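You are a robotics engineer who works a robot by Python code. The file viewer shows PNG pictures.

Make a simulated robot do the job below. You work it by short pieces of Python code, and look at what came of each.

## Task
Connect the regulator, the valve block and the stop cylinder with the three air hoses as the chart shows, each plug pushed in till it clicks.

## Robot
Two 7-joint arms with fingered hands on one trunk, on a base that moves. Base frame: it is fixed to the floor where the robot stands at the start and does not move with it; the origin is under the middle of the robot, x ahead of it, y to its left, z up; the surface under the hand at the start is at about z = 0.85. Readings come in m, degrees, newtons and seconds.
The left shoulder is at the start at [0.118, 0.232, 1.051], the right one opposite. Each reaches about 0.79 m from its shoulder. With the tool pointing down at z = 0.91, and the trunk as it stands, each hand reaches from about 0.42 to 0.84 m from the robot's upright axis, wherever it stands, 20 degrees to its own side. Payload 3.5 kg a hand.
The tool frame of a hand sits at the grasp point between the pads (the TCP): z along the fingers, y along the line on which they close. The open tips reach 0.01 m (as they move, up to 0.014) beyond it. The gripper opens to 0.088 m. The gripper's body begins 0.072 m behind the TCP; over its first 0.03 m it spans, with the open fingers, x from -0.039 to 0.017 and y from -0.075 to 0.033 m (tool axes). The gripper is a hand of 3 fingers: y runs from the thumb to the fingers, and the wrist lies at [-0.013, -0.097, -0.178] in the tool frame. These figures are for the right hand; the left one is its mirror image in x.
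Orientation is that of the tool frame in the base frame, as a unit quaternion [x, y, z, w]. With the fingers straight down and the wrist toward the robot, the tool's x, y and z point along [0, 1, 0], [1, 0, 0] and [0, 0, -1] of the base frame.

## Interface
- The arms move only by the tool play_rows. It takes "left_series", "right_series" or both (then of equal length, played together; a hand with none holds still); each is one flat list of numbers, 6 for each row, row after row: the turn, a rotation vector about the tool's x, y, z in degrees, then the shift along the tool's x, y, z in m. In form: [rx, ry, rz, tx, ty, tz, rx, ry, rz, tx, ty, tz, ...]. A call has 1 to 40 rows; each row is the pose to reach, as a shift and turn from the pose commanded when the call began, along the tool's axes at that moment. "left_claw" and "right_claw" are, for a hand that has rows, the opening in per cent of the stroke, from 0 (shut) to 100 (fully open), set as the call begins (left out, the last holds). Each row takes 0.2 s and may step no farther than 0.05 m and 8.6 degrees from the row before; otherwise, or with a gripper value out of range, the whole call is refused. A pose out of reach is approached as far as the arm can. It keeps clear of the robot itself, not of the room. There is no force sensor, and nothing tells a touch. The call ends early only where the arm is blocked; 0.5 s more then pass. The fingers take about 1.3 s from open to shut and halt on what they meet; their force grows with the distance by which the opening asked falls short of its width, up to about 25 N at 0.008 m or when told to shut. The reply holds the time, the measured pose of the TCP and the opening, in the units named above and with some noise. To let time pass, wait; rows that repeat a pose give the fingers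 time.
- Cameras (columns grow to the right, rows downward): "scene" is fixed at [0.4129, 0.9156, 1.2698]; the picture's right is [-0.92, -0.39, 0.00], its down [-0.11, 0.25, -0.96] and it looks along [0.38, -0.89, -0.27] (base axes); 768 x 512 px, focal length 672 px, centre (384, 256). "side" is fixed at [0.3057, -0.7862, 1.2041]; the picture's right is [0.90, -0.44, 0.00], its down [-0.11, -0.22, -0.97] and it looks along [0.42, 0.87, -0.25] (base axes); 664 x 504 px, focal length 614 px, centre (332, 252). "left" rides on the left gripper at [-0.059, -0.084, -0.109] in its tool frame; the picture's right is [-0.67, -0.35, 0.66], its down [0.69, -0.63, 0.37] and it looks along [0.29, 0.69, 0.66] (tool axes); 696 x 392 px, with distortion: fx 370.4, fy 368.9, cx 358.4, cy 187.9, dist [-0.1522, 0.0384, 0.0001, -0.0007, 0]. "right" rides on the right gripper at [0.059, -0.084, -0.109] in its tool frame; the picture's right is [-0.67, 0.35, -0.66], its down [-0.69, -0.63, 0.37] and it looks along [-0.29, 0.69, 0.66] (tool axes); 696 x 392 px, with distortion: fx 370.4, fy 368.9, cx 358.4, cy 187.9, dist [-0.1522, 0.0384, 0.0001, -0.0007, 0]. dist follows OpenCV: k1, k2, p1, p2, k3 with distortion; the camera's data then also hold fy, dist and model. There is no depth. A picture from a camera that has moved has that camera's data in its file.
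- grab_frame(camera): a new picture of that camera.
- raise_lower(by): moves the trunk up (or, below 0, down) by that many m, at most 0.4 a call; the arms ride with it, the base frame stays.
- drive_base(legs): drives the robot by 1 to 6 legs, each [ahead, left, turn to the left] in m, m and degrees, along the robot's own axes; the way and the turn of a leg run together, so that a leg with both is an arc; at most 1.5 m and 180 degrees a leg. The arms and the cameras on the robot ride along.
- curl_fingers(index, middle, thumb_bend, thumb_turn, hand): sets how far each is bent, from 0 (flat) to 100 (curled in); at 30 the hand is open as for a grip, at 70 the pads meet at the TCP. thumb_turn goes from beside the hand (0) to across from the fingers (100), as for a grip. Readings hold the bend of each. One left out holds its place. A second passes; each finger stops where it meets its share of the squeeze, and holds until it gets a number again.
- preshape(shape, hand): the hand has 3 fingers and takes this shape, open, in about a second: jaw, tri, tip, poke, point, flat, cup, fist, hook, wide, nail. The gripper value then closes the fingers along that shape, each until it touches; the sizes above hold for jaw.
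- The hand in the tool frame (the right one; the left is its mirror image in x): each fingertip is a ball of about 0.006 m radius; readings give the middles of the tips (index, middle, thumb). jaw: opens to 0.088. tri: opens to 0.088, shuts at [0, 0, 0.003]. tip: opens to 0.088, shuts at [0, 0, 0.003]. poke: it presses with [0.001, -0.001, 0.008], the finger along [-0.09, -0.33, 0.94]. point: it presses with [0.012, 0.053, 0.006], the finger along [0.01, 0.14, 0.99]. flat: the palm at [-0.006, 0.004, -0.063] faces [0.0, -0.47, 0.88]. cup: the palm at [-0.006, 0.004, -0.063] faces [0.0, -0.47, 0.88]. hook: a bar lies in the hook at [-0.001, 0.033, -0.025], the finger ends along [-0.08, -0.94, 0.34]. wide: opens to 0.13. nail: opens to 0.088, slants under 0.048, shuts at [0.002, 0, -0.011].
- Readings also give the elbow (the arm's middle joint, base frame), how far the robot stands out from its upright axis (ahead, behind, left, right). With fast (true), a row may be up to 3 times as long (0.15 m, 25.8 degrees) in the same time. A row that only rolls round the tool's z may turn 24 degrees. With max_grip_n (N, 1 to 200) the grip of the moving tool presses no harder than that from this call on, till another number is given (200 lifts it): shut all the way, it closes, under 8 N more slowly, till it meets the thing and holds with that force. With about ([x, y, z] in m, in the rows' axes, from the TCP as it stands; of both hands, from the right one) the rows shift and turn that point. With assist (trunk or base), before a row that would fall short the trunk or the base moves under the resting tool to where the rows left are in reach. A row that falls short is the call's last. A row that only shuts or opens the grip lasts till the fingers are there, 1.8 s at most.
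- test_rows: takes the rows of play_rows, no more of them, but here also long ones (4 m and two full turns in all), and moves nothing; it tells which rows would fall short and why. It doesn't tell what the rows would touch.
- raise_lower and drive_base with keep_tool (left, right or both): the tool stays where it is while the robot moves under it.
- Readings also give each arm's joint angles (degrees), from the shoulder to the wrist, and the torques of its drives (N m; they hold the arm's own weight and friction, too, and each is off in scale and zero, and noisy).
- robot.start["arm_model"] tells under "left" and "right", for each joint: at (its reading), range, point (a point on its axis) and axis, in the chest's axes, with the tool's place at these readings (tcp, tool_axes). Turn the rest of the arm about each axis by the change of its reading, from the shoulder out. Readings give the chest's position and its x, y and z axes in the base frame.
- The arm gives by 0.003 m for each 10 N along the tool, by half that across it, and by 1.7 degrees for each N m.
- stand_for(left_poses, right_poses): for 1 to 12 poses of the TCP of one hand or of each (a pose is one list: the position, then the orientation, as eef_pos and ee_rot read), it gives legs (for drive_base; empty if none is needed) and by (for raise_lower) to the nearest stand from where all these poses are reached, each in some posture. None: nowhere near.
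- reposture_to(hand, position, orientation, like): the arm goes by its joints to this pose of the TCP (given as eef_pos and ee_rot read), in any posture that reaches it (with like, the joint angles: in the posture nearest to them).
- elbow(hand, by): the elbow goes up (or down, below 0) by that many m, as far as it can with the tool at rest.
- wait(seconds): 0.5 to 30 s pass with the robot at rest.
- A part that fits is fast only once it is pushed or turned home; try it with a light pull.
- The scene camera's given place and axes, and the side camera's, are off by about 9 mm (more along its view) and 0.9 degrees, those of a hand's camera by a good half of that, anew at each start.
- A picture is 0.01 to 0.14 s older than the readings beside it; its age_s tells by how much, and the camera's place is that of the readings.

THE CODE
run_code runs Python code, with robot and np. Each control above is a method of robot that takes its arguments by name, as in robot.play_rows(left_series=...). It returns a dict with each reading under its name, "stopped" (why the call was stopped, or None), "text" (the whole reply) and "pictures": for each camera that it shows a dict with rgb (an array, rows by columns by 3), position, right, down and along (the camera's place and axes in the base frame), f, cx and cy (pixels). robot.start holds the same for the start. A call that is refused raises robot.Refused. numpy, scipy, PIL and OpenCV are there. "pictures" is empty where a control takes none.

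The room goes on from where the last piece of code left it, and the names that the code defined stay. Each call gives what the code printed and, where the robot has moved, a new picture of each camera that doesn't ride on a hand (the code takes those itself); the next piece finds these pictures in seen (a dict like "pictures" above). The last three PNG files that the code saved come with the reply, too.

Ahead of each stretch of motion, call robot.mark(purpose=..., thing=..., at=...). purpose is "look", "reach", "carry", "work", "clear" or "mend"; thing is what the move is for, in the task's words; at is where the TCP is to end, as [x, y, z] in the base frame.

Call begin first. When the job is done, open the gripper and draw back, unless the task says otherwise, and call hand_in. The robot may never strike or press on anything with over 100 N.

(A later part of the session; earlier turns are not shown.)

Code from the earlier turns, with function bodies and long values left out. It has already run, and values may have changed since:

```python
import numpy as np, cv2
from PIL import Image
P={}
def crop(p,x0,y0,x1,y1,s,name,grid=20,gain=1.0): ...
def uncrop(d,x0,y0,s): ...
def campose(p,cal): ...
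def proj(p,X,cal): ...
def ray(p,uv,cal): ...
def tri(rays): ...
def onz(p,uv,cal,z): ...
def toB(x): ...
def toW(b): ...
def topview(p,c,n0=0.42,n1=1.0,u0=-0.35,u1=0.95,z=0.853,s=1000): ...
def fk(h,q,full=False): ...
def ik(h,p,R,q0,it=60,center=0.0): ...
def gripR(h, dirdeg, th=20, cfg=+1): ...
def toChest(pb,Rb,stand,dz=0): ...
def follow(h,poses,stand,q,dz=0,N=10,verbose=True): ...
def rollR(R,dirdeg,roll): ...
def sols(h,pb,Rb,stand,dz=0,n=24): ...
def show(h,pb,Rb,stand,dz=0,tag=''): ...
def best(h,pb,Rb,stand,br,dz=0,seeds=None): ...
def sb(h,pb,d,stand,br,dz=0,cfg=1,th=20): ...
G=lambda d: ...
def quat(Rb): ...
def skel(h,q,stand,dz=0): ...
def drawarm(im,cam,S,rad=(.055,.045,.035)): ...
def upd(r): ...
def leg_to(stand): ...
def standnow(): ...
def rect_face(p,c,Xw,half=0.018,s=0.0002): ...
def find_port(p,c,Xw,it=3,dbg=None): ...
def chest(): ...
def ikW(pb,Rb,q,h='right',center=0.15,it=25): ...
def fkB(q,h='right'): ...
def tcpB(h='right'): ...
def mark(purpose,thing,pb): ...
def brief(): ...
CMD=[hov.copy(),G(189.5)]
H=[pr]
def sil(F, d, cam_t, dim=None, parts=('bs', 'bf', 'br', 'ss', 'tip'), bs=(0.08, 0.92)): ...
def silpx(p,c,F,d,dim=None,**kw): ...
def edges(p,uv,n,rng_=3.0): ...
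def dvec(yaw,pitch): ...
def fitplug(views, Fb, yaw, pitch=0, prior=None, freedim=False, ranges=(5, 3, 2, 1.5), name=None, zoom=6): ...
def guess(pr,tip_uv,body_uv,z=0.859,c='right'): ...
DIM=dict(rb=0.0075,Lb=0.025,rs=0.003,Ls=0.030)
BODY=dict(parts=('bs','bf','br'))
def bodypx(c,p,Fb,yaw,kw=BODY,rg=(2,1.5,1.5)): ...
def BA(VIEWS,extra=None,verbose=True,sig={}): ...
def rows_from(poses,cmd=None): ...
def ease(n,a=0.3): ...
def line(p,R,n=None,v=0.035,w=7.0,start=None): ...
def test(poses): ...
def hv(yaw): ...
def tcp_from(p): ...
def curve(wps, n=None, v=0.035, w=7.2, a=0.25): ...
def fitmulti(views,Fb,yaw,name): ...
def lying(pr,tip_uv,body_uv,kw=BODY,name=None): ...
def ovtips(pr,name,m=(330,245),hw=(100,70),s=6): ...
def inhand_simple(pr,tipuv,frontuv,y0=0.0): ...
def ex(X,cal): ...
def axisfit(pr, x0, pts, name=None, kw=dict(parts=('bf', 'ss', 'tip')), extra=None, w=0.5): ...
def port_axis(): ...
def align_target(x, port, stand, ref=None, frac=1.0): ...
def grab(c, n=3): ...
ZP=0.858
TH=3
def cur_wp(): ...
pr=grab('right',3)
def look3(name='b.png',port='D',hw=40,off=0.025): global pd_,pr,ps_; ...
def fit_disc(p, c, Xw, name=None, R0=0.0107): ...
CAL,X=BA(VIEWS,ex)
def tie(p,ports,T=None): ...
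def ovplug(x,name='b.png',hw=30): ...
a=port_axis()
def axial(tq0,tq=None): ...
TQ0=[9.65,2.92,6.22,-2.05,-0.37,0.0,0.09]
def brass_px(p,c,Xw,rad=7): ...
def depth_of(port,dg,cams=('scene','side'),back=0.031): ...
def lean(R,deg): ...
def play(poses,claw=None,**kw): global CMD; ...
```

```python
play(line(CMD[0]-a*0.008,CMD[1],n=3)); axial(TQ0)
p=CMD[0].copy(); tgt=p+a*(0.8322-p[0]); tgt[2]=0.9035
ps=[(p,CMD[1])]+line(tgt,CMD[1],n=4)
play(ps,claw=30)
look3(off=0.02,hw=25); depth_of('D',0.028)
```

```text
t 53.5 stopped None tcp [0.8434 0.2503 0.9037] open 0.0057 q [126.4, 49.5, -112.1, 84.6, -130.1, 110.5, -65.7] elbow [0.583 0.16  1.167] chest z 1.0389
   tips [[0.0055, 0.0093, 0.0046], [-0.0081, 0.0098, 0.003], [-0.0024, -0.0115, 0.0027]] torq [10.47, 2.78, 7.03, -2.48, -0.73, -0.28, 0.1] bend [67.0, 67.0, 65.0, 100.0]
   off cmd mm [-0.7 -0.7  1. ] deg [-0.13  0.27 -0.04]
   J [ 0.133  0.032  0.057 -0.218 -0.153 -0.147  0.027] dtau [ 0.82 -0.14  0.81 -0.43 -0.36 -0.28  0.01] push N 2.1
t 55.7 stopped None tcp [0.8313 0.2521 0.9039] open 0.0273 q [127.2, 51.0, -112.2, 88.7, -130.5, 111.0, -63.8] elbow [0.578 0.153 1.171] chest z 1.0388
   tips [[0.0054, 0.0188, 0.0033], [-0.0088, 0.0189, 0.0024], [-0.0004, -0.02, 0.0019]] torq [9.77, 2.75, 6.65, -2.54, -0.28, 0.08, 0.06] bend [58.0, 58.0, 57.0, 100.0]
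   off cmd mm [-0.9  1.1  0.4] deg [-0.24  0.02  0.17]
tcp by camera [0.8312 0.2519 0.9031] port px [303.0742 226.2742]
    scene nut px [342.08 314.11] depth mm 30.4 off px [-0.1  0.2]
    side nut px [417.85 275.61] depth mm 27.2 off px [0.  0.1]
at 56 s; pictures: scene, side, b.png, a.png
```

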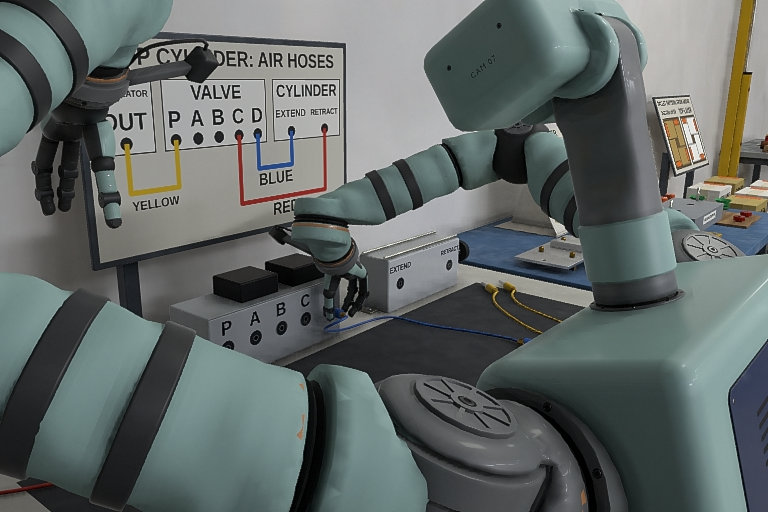

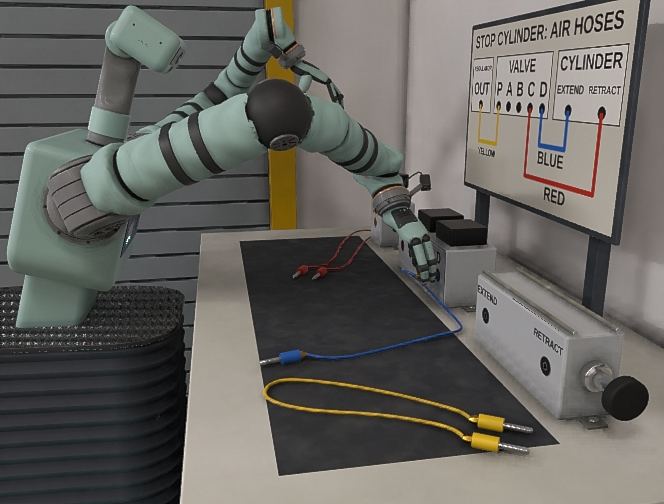

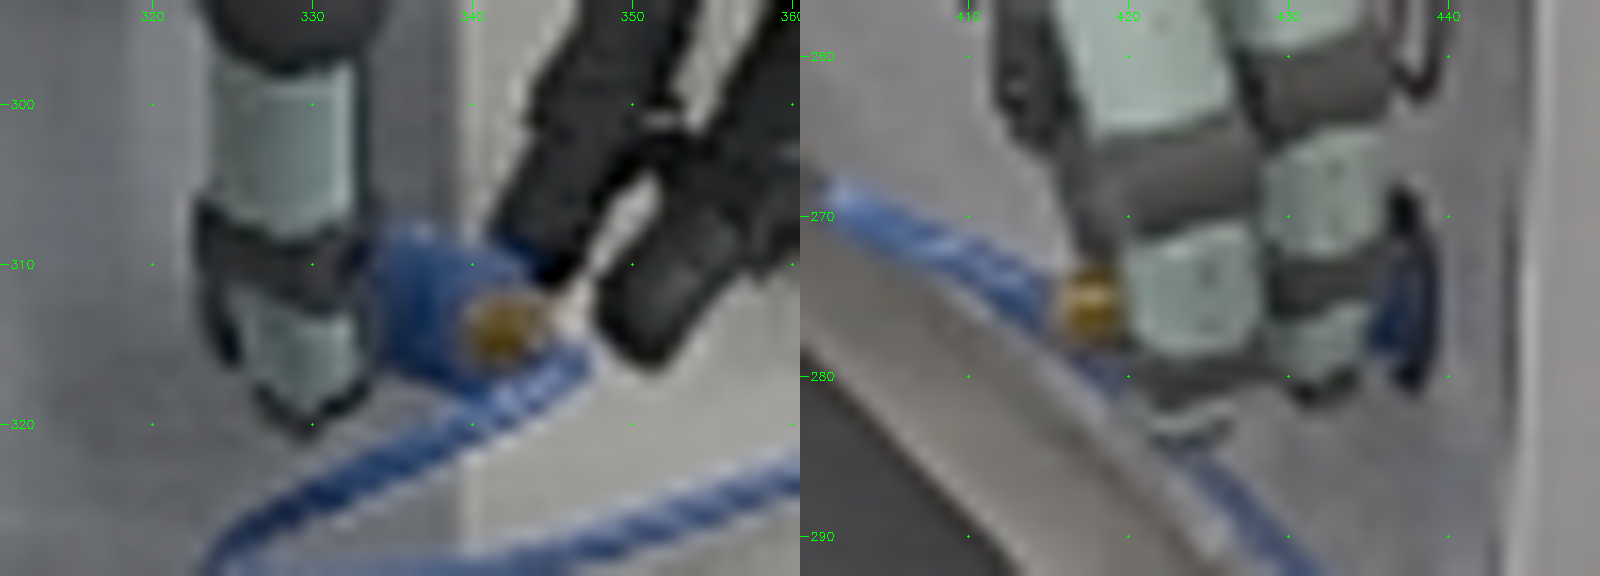

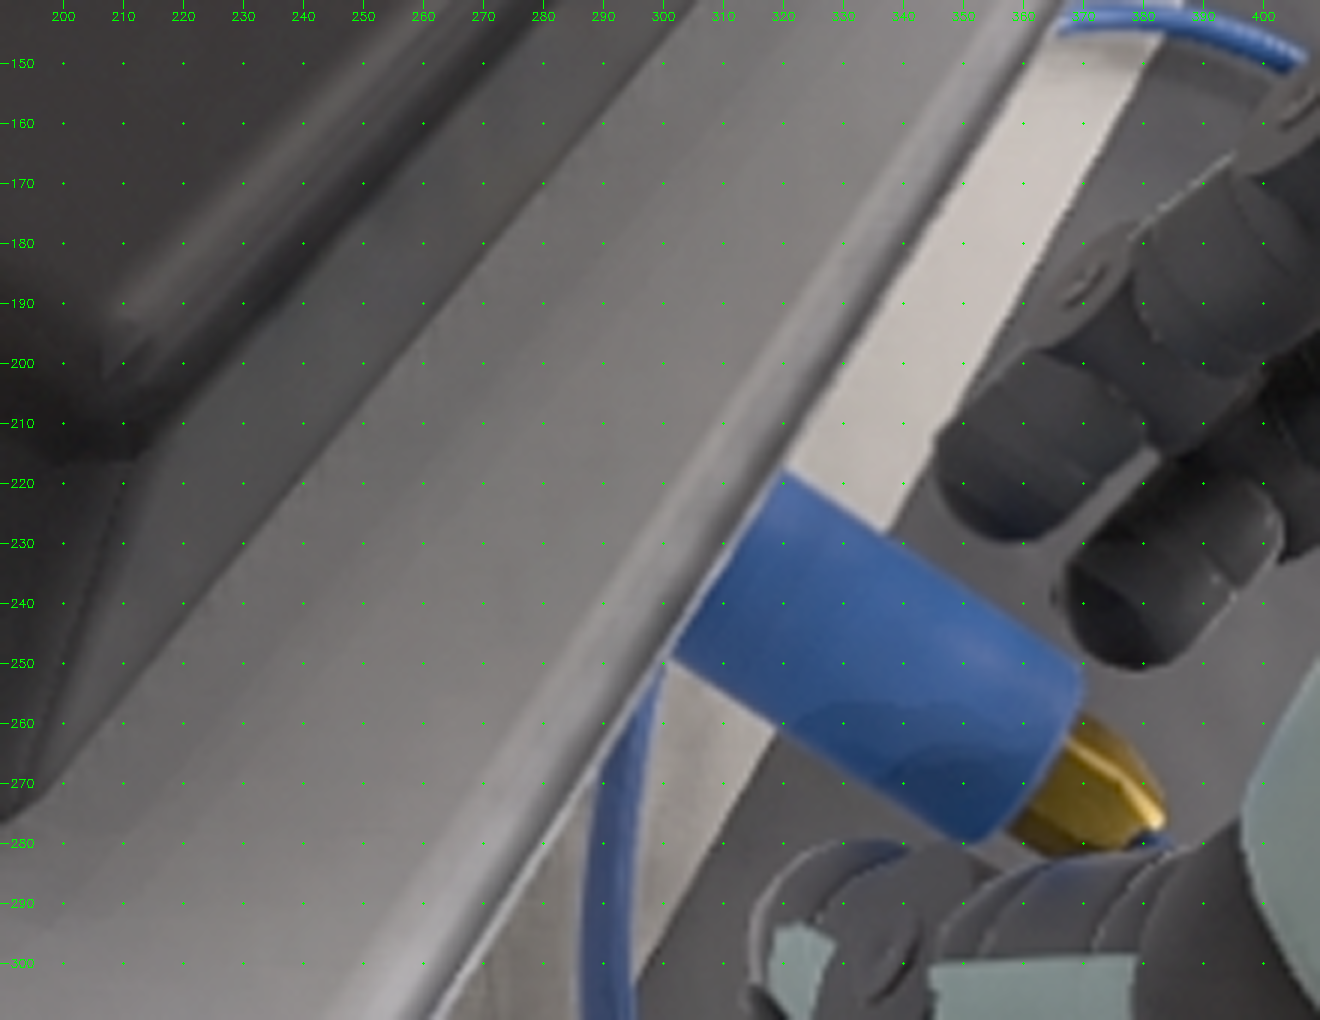

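```python
def rear_n(pr,port,name=None,dg=0.028):
    P0=toB(X[port]); a=port_axis()
    x=fitplug([('right',pr,dict(parts=('br','bs'),bs=(.35,.85)))],P0+a*(dg-DIM['Ls']),0.2,prior=lambda x:[(x[2]-P0[2])/1e-4,x[4]/1e-2,x[3]/2e-2],name=name,ranges=(6,4,2,1.5))
    print('   body front by its rear rim',x[:3],'depth mm %.1f'%(((x[:3]-P0)@a+DIM['Ls'])*1e3)); return x
rear_n(pr,'D','c.png')
play([(CMD[0],CMD[1])],claw=0,max_grip_n=25)
play(line(CMD[0]+a*0.012,CMD[1],n=7)); axial(TQ0)
look3(off=0.02,hw=25); depth_of('D',0.03)
```

```text
body front by its rear rim [0.852  0.2525 0.9005] depth mm 27.5
t 57.4 stopped None tcp [0.8311 0.2522 0.9036] open 0.0073 q [127.1, 51.0, -112.2, 88.7, -130.5, 111.0, -63.7] elbow [0.578 0.153 1.171] chest z 1.0388
   tips [[0.0049, 0.0091, 0.0029], [-0.0078, 0.0079, 0.0029], [0.0, -0.0112, 0.0024]] torq [9.28, 2.82, 6.48, -2.62, -0.5, 0.31, 0.09] bend [67.0, 68.0, 66.0, 100.0]
   off cmd mm [-1.1  1.2  0.1] deg [-0.12  0.04  0.19]
t 59.1 stopped None tcp [0.8365 0.2501 0.9036] open 0.006 q [126.5, 49.5, -112.3, 85.1, -129.7, 110.8, -65.6] elbow [0.58  0.162 1.167] chest z 1.037
   tips [[0.0053, 0.0089, 0.0034], [-0.0085, 0.0082, 0.0022], [-0.0024, -0.0107, 0.002]] torq [13.06, 4.12, 9.18, -8.82, -4.8, -4.33, 0.61] bend [68.0, 68.0, 65.0, 100.0]
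   off cmd mm [-7.7 -0.9  0.1] deg [-0.01  0.63 -0.37]
   J [ 0.133  0.032  0.057 -0.22  -0.154 -0.147  0.027] dtau [ 3.41  1.2   2.96 -6.77 -4.43 -4.33  0.52] push N 28.7
tcp by camera [0.8355 0.2515 0.9031] port px [311.2895 233.1717]
    scene nut px [341.72 312.89] depth mm 31.8 off px [-0.4  1.3]
    side nut px [419.03 275.16] depth mm 29.3 off px [0.  0.5]
at 59 s; pictures: scene, side, c.png, b.png, a.png
```

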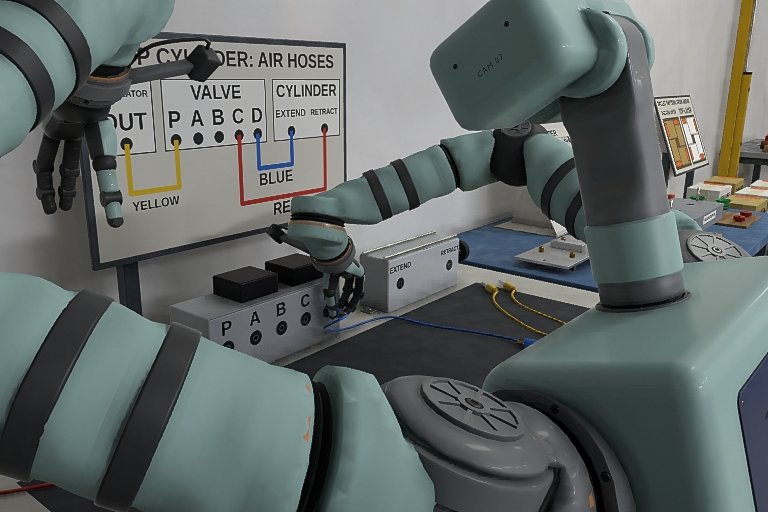

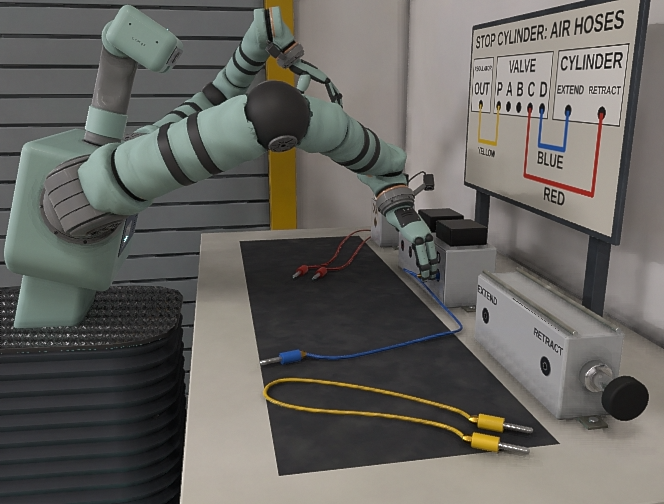

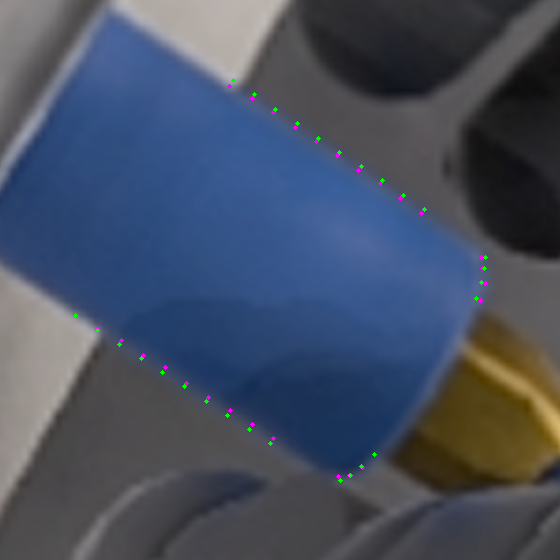

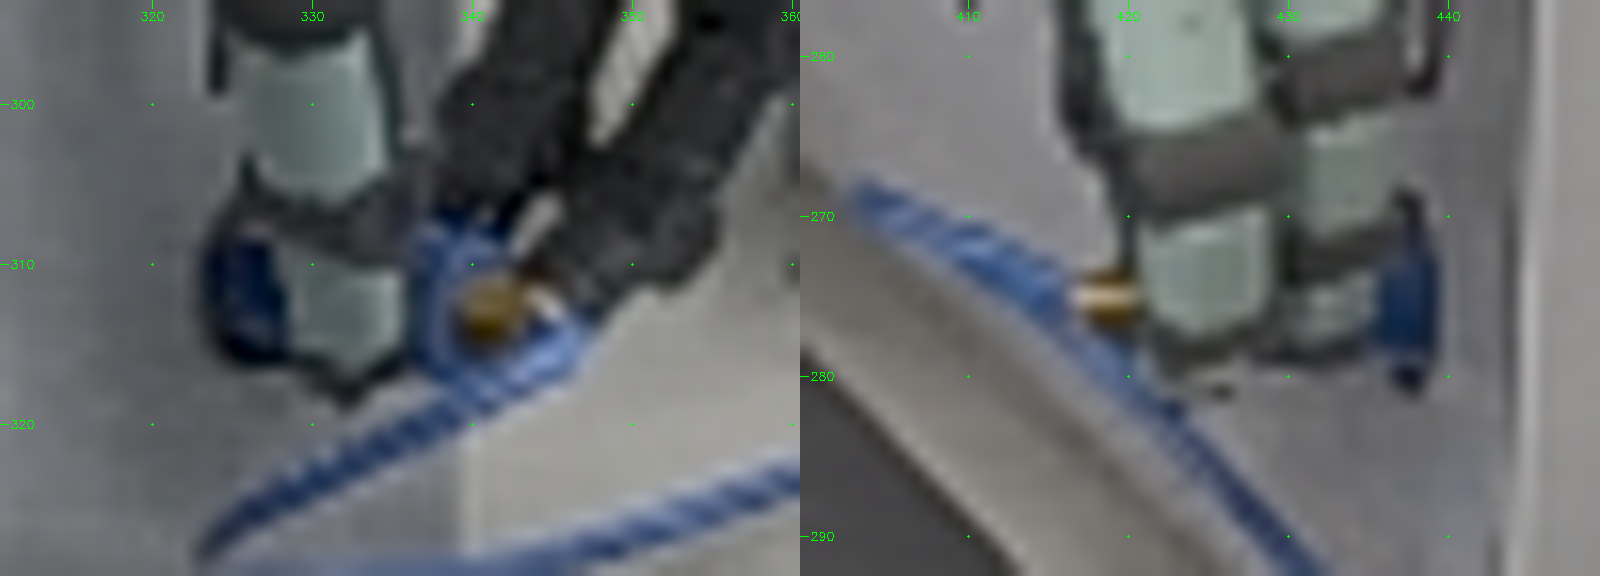

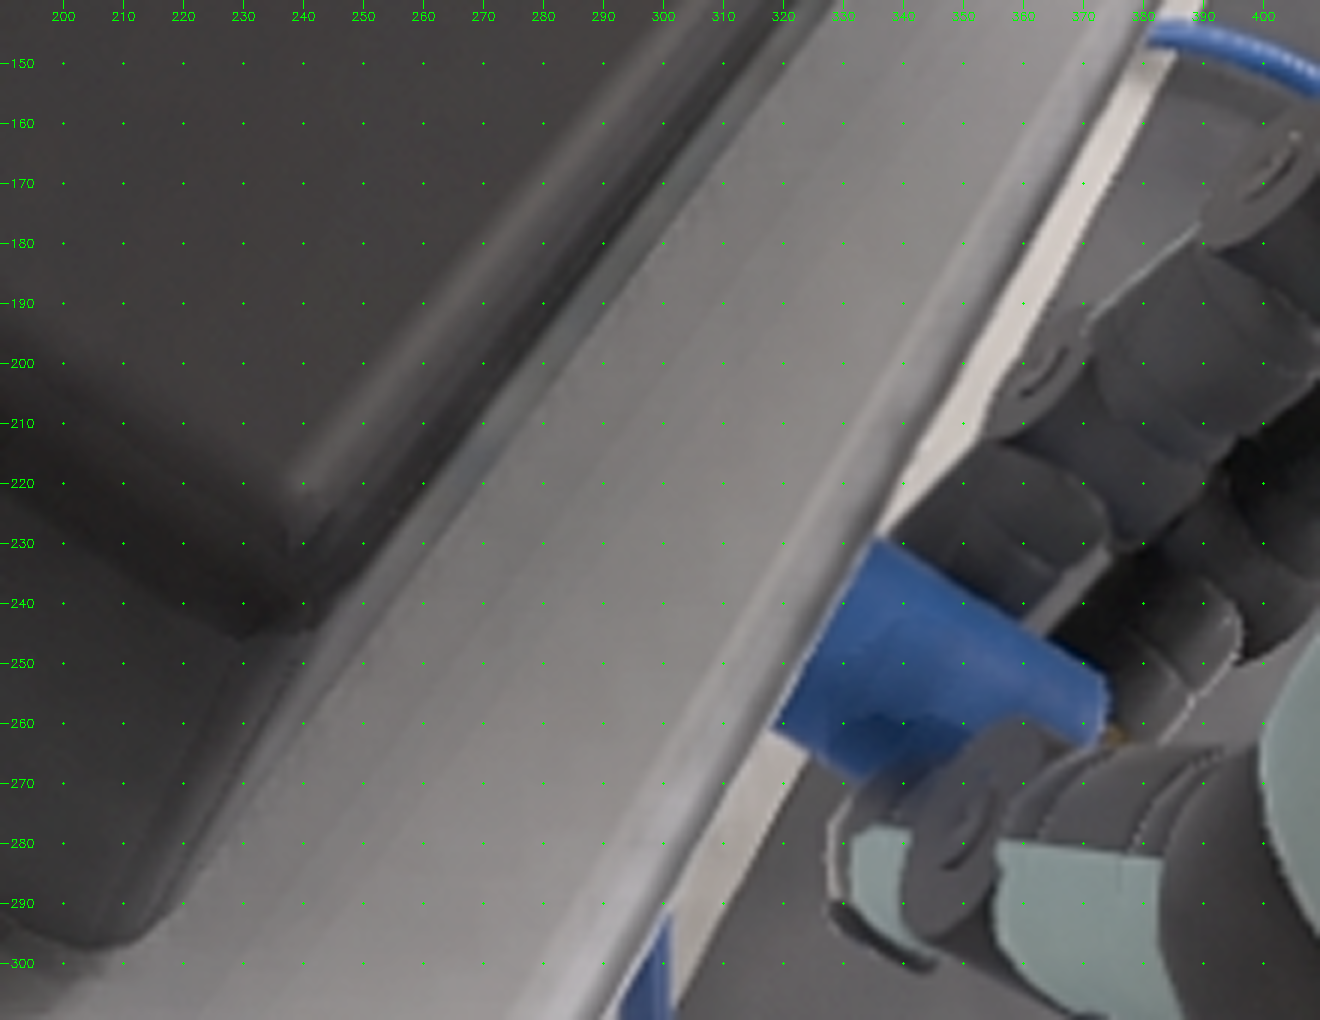

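```python
mark('work','blue hose plug in valve port D',[0.83,0.252,0.903])
play(line(CMD[0]-a*0.0185,CMD[1],n=7)); axial(TQ0)
look3(off=0.02,hw=25); depth_of('D',0.03)
```

```text
t 60.9 stopped None tcp [0.829  0.251  0.9031] open 0.006 q [127.7, 51.6, -112.3, 90.1, -130.7, 111.0, -62.9] elbow [0.576 0.15  1.173] chest z 1.0376
   tips [[0.0057, 0.0102, 0.0028], [-0.0075, 0.0069, 0.0034], [0.0009, -0.0109, 0.002]] torq [8.22, 3.18, 4.97, -0.23, 1.29, 2.23, -0.19] bend [66.0, 69.0, 65.0, 100.0]
   off cmd mm [ 3.3  0.1 -0.4] deg [-0.12 -0.08  0.3 ]
   J [ 0.132  0.032  0.061 -0.228 -0.159 -0.144  0.027] dtau [-1.43  0.26 -1.25  1.82  1.66  2.23 -0.28] push N -12.4
tcp by camera [0.8289 0.252  0.904 ] port px [297.4907 224.1196]
    scene nut px [342.11 313.67] depth mm 30.6 off px [-0.2  0.7]
    side nut px [417. 276.] depth mm 25.7 off px [-0.  -0.2]
at 61 s; pictures: scene, side, b.png, a.png
```

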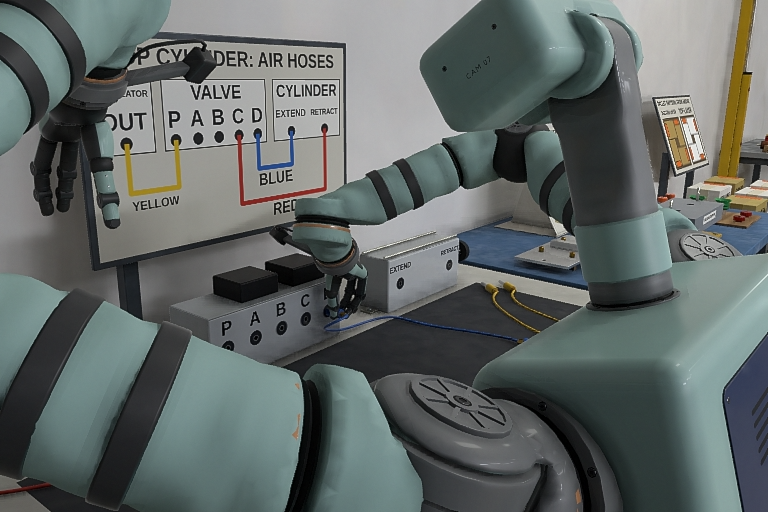

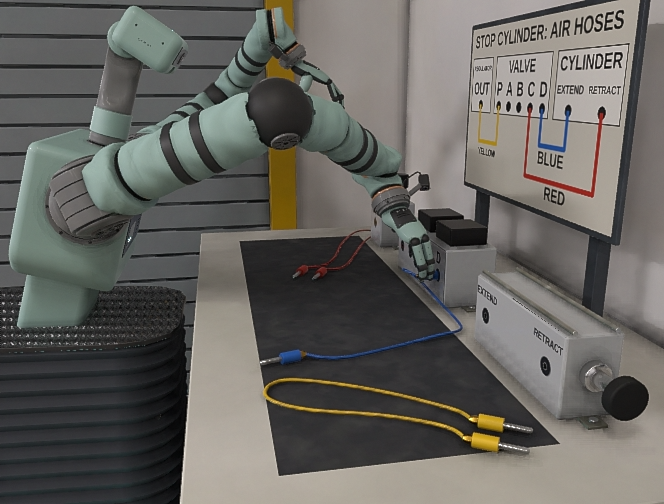

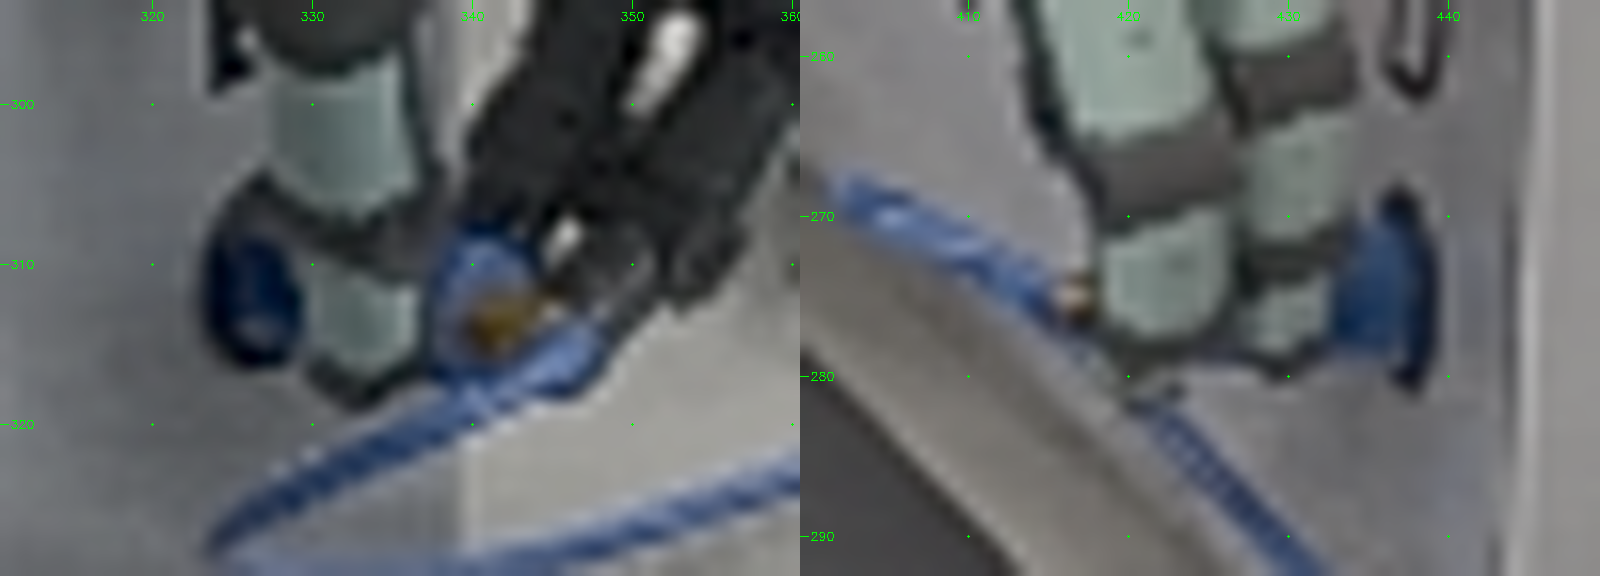

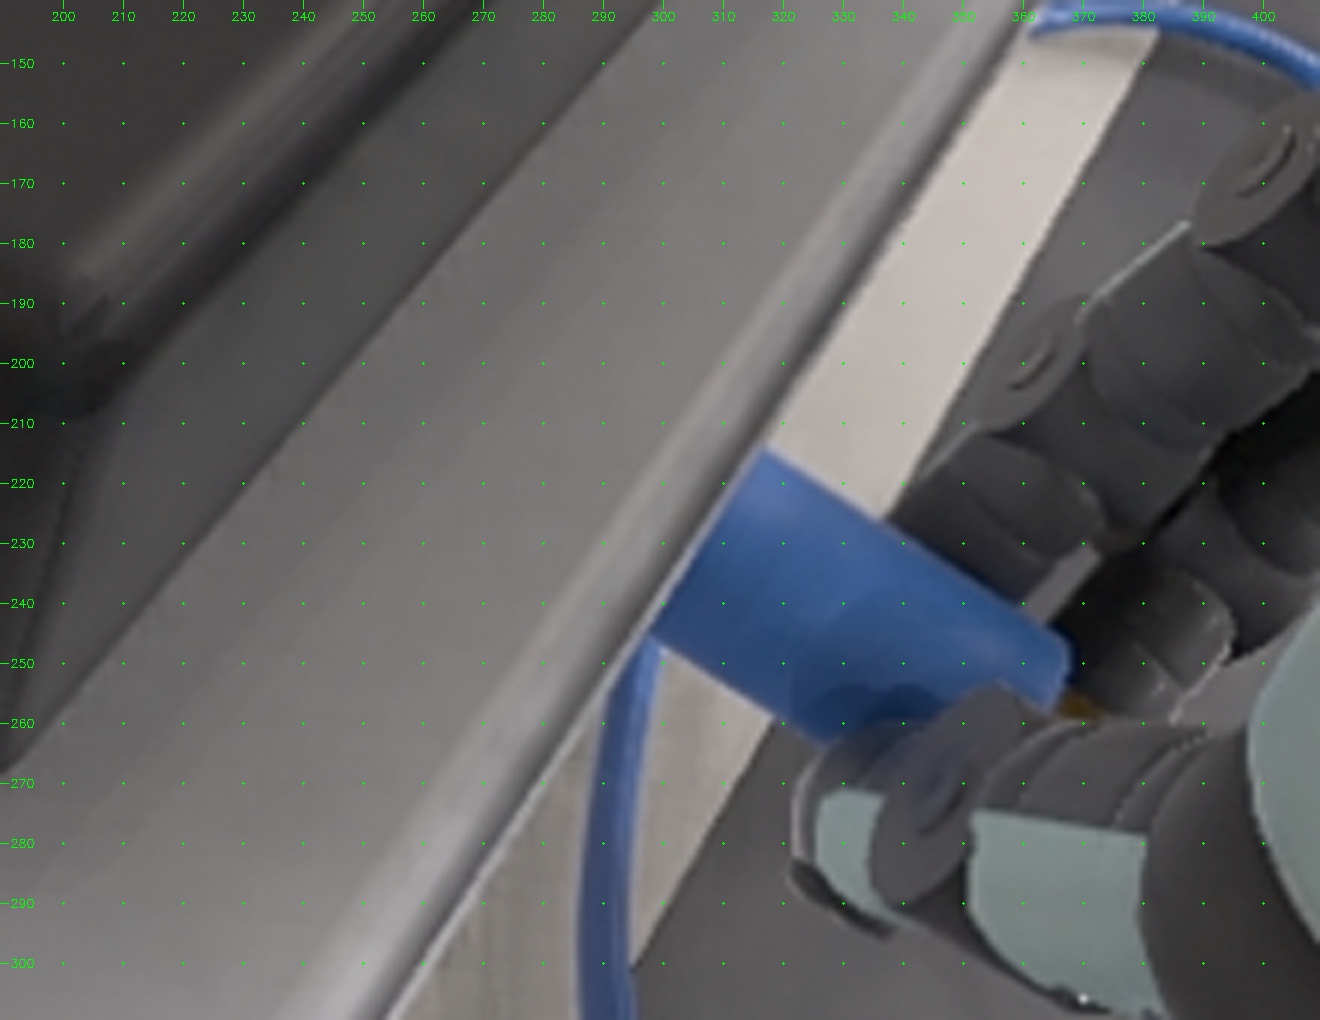

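```python
mark('work','blue hose plug into valve port D',[0.836,0.252,0.903])
play(line(CMD[0]+a*0.0195,CMD[1],n=7)); axial(TQ0)
ps_=grab('scene',6); pd_=grab('side',6); depth_of('D',0.03)
mark('clear','blue hose plug in valve port D',[0.81,0.252,0.906])
play(line(CMD[0]-a*0.011,CMD[1],n=3)); axial(TQ0)
p=CMD[0].copy()
ps=[(p,CMD[1])]*3+line([0.815,0.251,0.912],CMD[1],n=4)
play(ps,claw=32)
look3(off=0.02,hw=25); depth_of('D',0.03)
```

```text
t 62.5 stopped None tcp [0.8365 0.2499 0.9048] open 0.006 q [126.6, 49.4, -112.5, 84.9, -129.5, 110.7, -65.6] elbow [0.583 0.162 1.166] chest z 1.0383
   tips [[0.0049, 0.0094, 0.003], [-0.0102, 0.008, 0.0027], [-0.0025, -0.0107, 0.0012]] torq [12.56, 3.82, 8.52, -8.35, -4.57, -4.3, 0.53] bend [68.0, 69.0, 65.0, 100.0]
   off cmd mm [-8.7 -1.1  1.3] deg [-0.09  0.48 -0.51]
   J [ 0.133  0.031  0.057 -0.219 -0.153 -0.147  0.027] dtau [ 2.91  0.9   2.3  -6.3  -4.2  -4.3   0.44] push N 27.6
    scene nut px [341.37 312.97] depth mm 32.4 off px [-0.3  1.1]
    side nut px [418.95 275.1 ] depth mm 29.1 off px [0.  0.6]
t 63.3 stopped None tcp [0.8341 0.2516 0.9035] open 0.0062 q [127.1, 50.5, -112.5, 87.4, -130.0, 110.7, -64.2] elbow [0.578 0.158 1.171] chest z 1.0373
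   tips [[0.0056, 0.0081, 0.003], [-0.0093, 0.0064, 0.0031], [-0.0011, -0.0116, 0.0021]] torq [9.63, 3.39, 5.57, -2.85, -1.02, -0.57, 0.17] bend [68.0, 70.0, 65.0, 100.0]
   off cmd mm [-0.1  0.6  0. ] deg [-0.21  0.24 -0.3 ]
   J [ 0.133  0.031  0.059 -0.224 -0.156 -0.145  0.027] dtau [-0.02  0.47 -0.65 -0.8  -0.65 -0.57  0.08] push N 3.9
t 66.0 stopped None tcp [0.8153 0.2515 0.9101] open 0.03 q [129.3, 53.0, -112.7, 93.3, -130.2, 112.2, -62.3] elbow [0.571 0.15  1.183] chest z 1.0372
   tips [[0.0047, 0.0199, 0.0026], [-0.0094, 0.0195, 0.0037], [0.0, -0.0211, 0.0025]] torq [9.6, 1.91, 6.92, -2.29, -0.29, 0.07, 0.06] bend [58.0, 57.0, 55.0, 100.0]
   off cmd mm [ 0.3  0.5 -1.9] deg [-0.12  0.15  0.07]
tcp by camera [0.8153 0.2522 0.9114] port px [264.8164 213.4946]
    scene nut px [342.5  313.14] depth mm 30.2 off px [-0.4  1.2]
    side nut px [419.51 276.98] depth mm 29.9 off px [-0.1 -1.3]
at 66 s; pictures: scene, side, b.png, a.png
```

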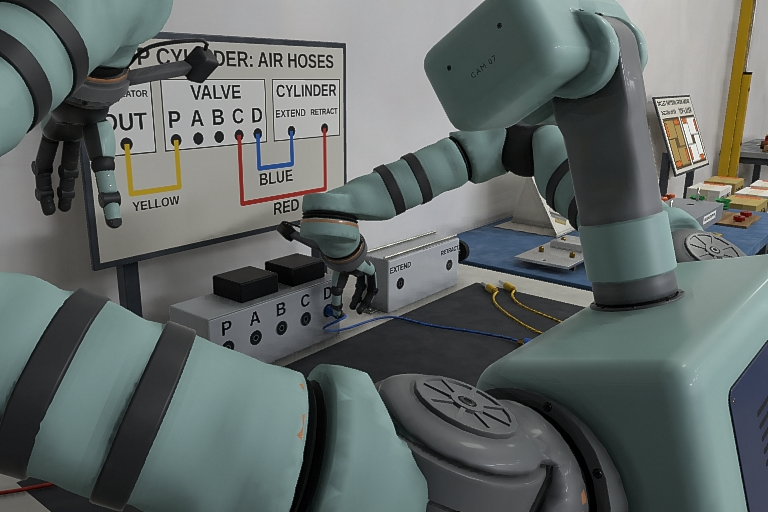

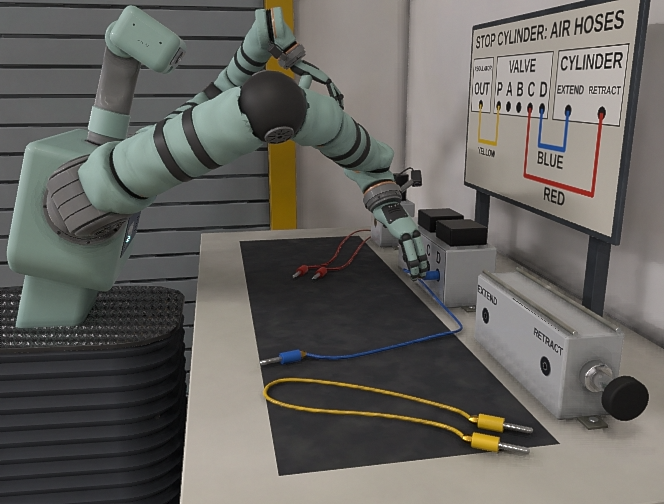

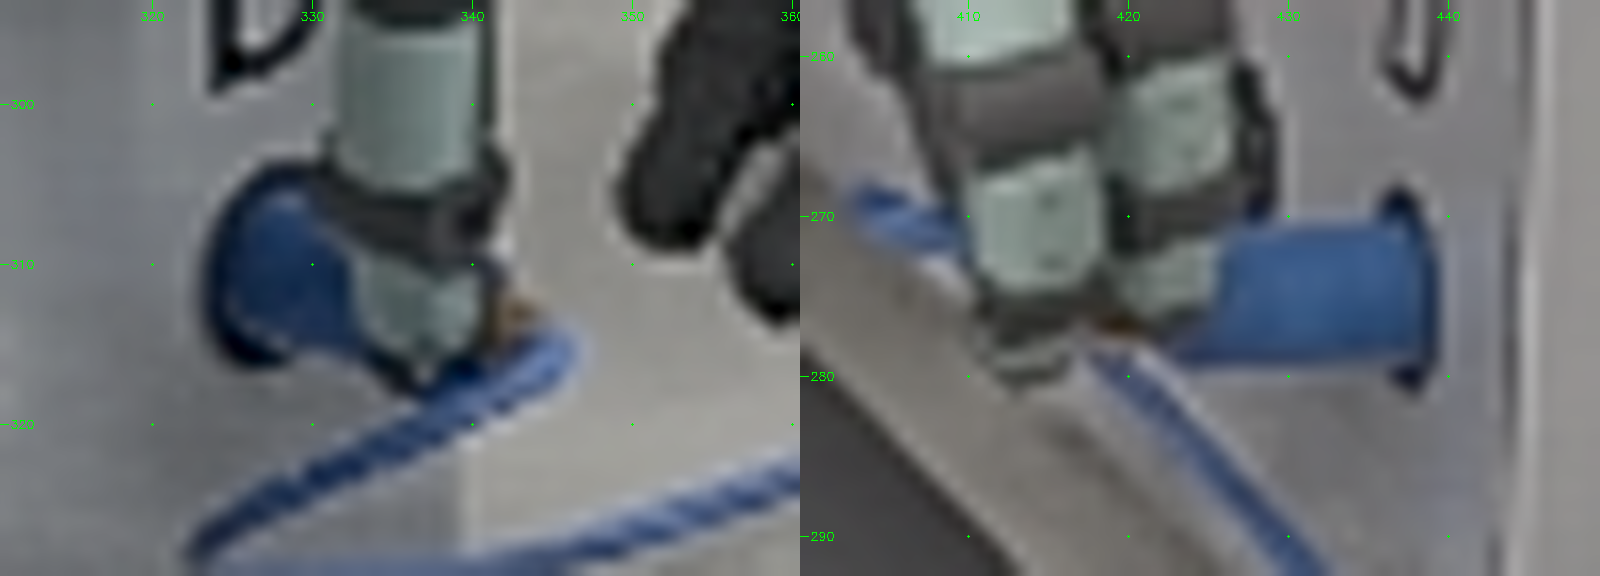

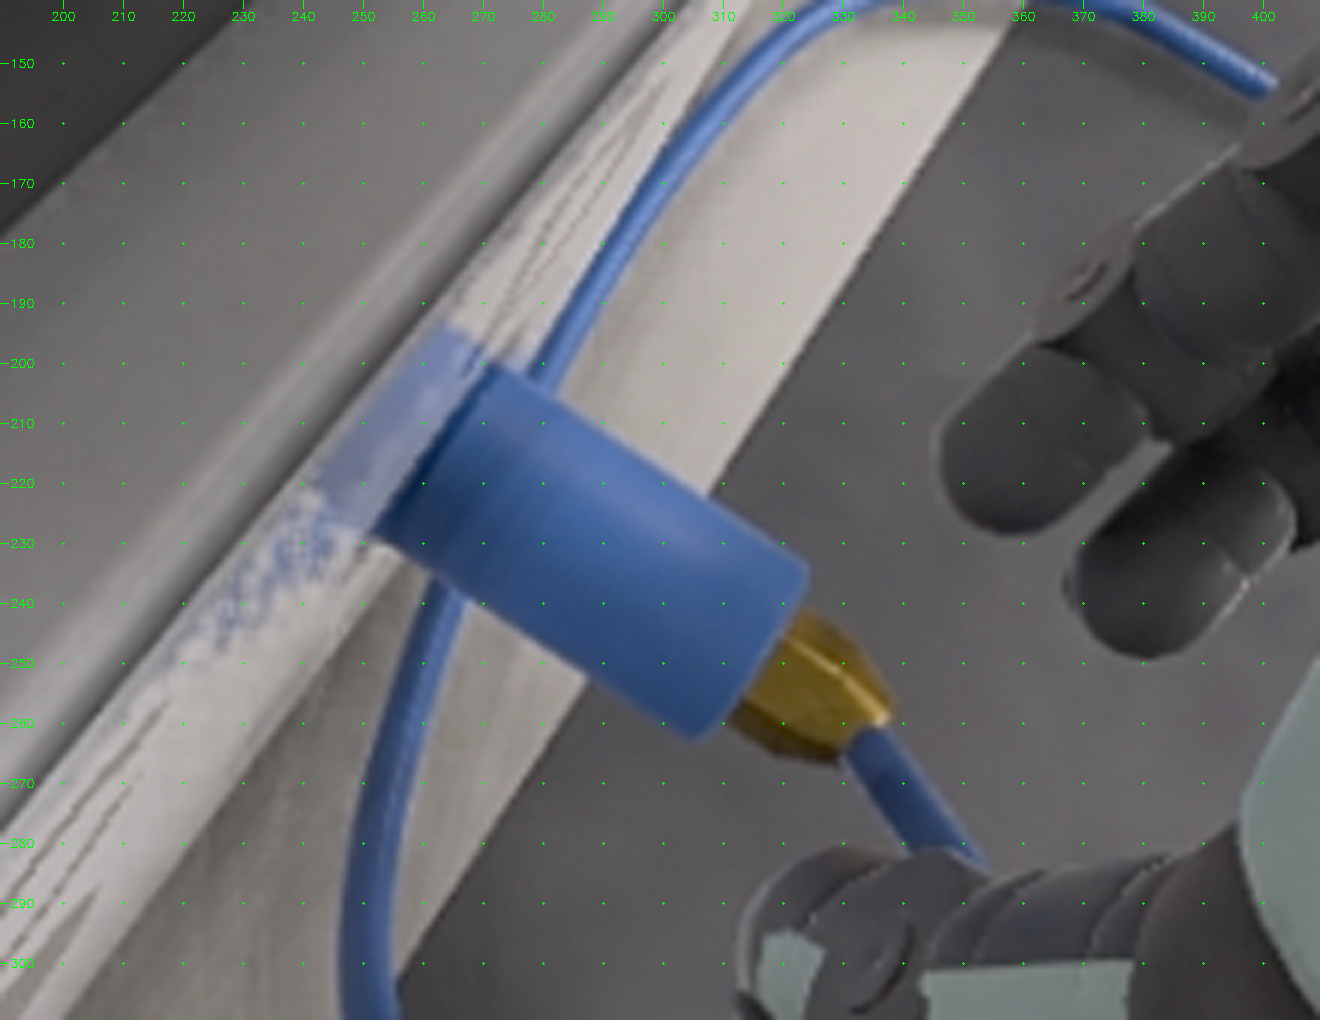

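```python
rear_n(pr,'D','c.png',0.03)
Image.fromarray(np.hstack([crop(ps_,490,320,570,380,10,None,grid=10,gain=1.5),crop(pd_,245,325,325,385,10,None,grid=10,gain=1.5)])).save('b.png')
x=fitplug([('side',pd_,BODY)],[.575,.066,ZP],-170,prior=lambda x:[(x[2]-ZP)/1e-5,x[4]/1e-4],name='a.png'); print(x[:3],np.degrees(x[3]))
x0=fitplug([('side',P['side'],BODY)],[.575,.066,ZP],-170,prior=lambda x:[(x[2]-ZP)/1e-5,x[4]/1e-4]); print(x0[:3],np.degrees(x0[3]))
```

```text
body front by its rear rim [0.8546 0.2527 0.9005] depth mm 30.1
[0.5737 0.0672 0.858 ] -166.18020793655754
[0.5735 0.0684 0.858 ] -173.48984843775887
at 66 s; pictures: c.png, b.png, a.png
```

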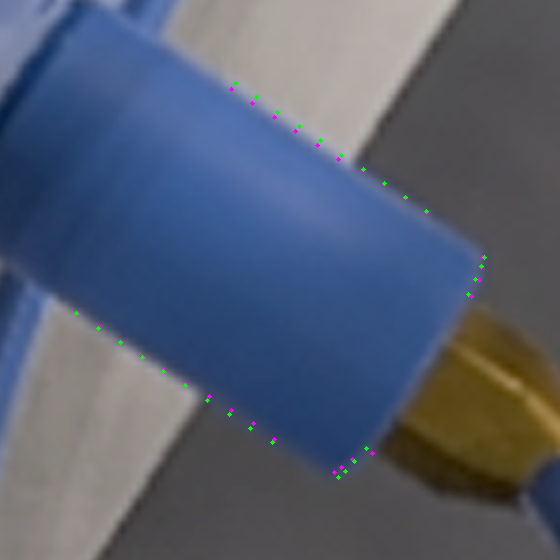

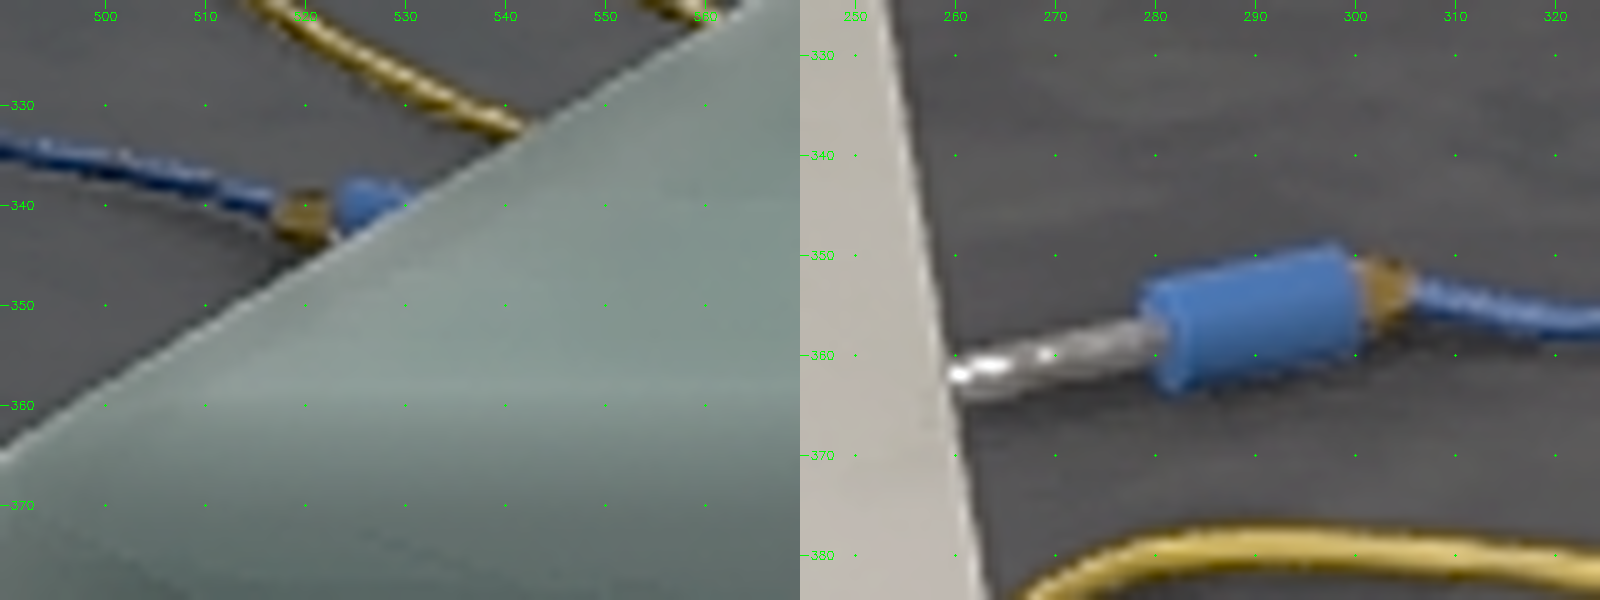

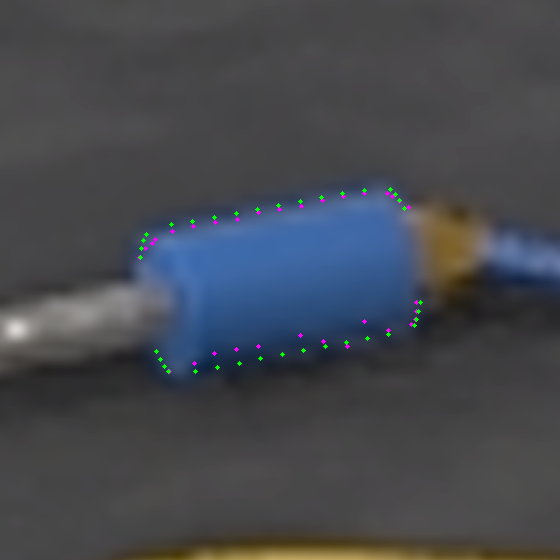

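```python
F=np.array([0.5737,0.0665,ZP]); yaw=195; FO=0.0145
gp=F-hv(yaw)*FO; gp[2]=0.859
w0=cur_wp(); w0[3]=360
ps=curve([w0,[0.79,0.24,0.945,352,12],[0.68,0.14,0.945,280,6],[gp[0]+.004,gp[1]+.003,0.915,215,3],[gp[0],gp[1],0.888,yaw,TH]],w=7.8,a=.2)
print(len(ps)); t=robot.test_rows(right_series=rows_from(ps))['text']; print(t)
if t.startswith('every'):
    mark('reach','second blue hose plug',gp)
    play(ps,claw=38)
    pr=grab('right',3); H.append(pr); print(tcp_from(pr)[0]); crop(pr,150,130,450,392,4,'a.png',grid=20,gain=1.3)
```

```text
26
every row is in reach
right fingertips at the last pose, as now bent (base frame): [[0.58, -0.069, 0.886], [0.594, -0.069, 0.885], [0.585, -0.11, 0.886]]
t 72.0 stopped None tcp [0.5883 0.0712 0.8879] open 0.035 q [109.1, 111.1, -102.2, 103.1, -71.2, 102.7, 48.2] elbow [ 0.35  -0.039  1.122] chest z 1.0353
   tips [[0.0051, 0.0232, 0.0031], [-0.009, 0.0222, 0.0026], [0.0, -0.0231, 0.0016]] torq [3.87, 0.52, 8.12, -0.85, 0.3, 0.3, 0.09] bend [55.0, 55.0, 53.0, 100.0]
   off cmd mm [ 0.6  0.9 -0.1] deg [ 0.14 -0.1   0.15]
[0.5877 0.0708 0.8901]
at 72 s; pictures: scene, side, a.png
```

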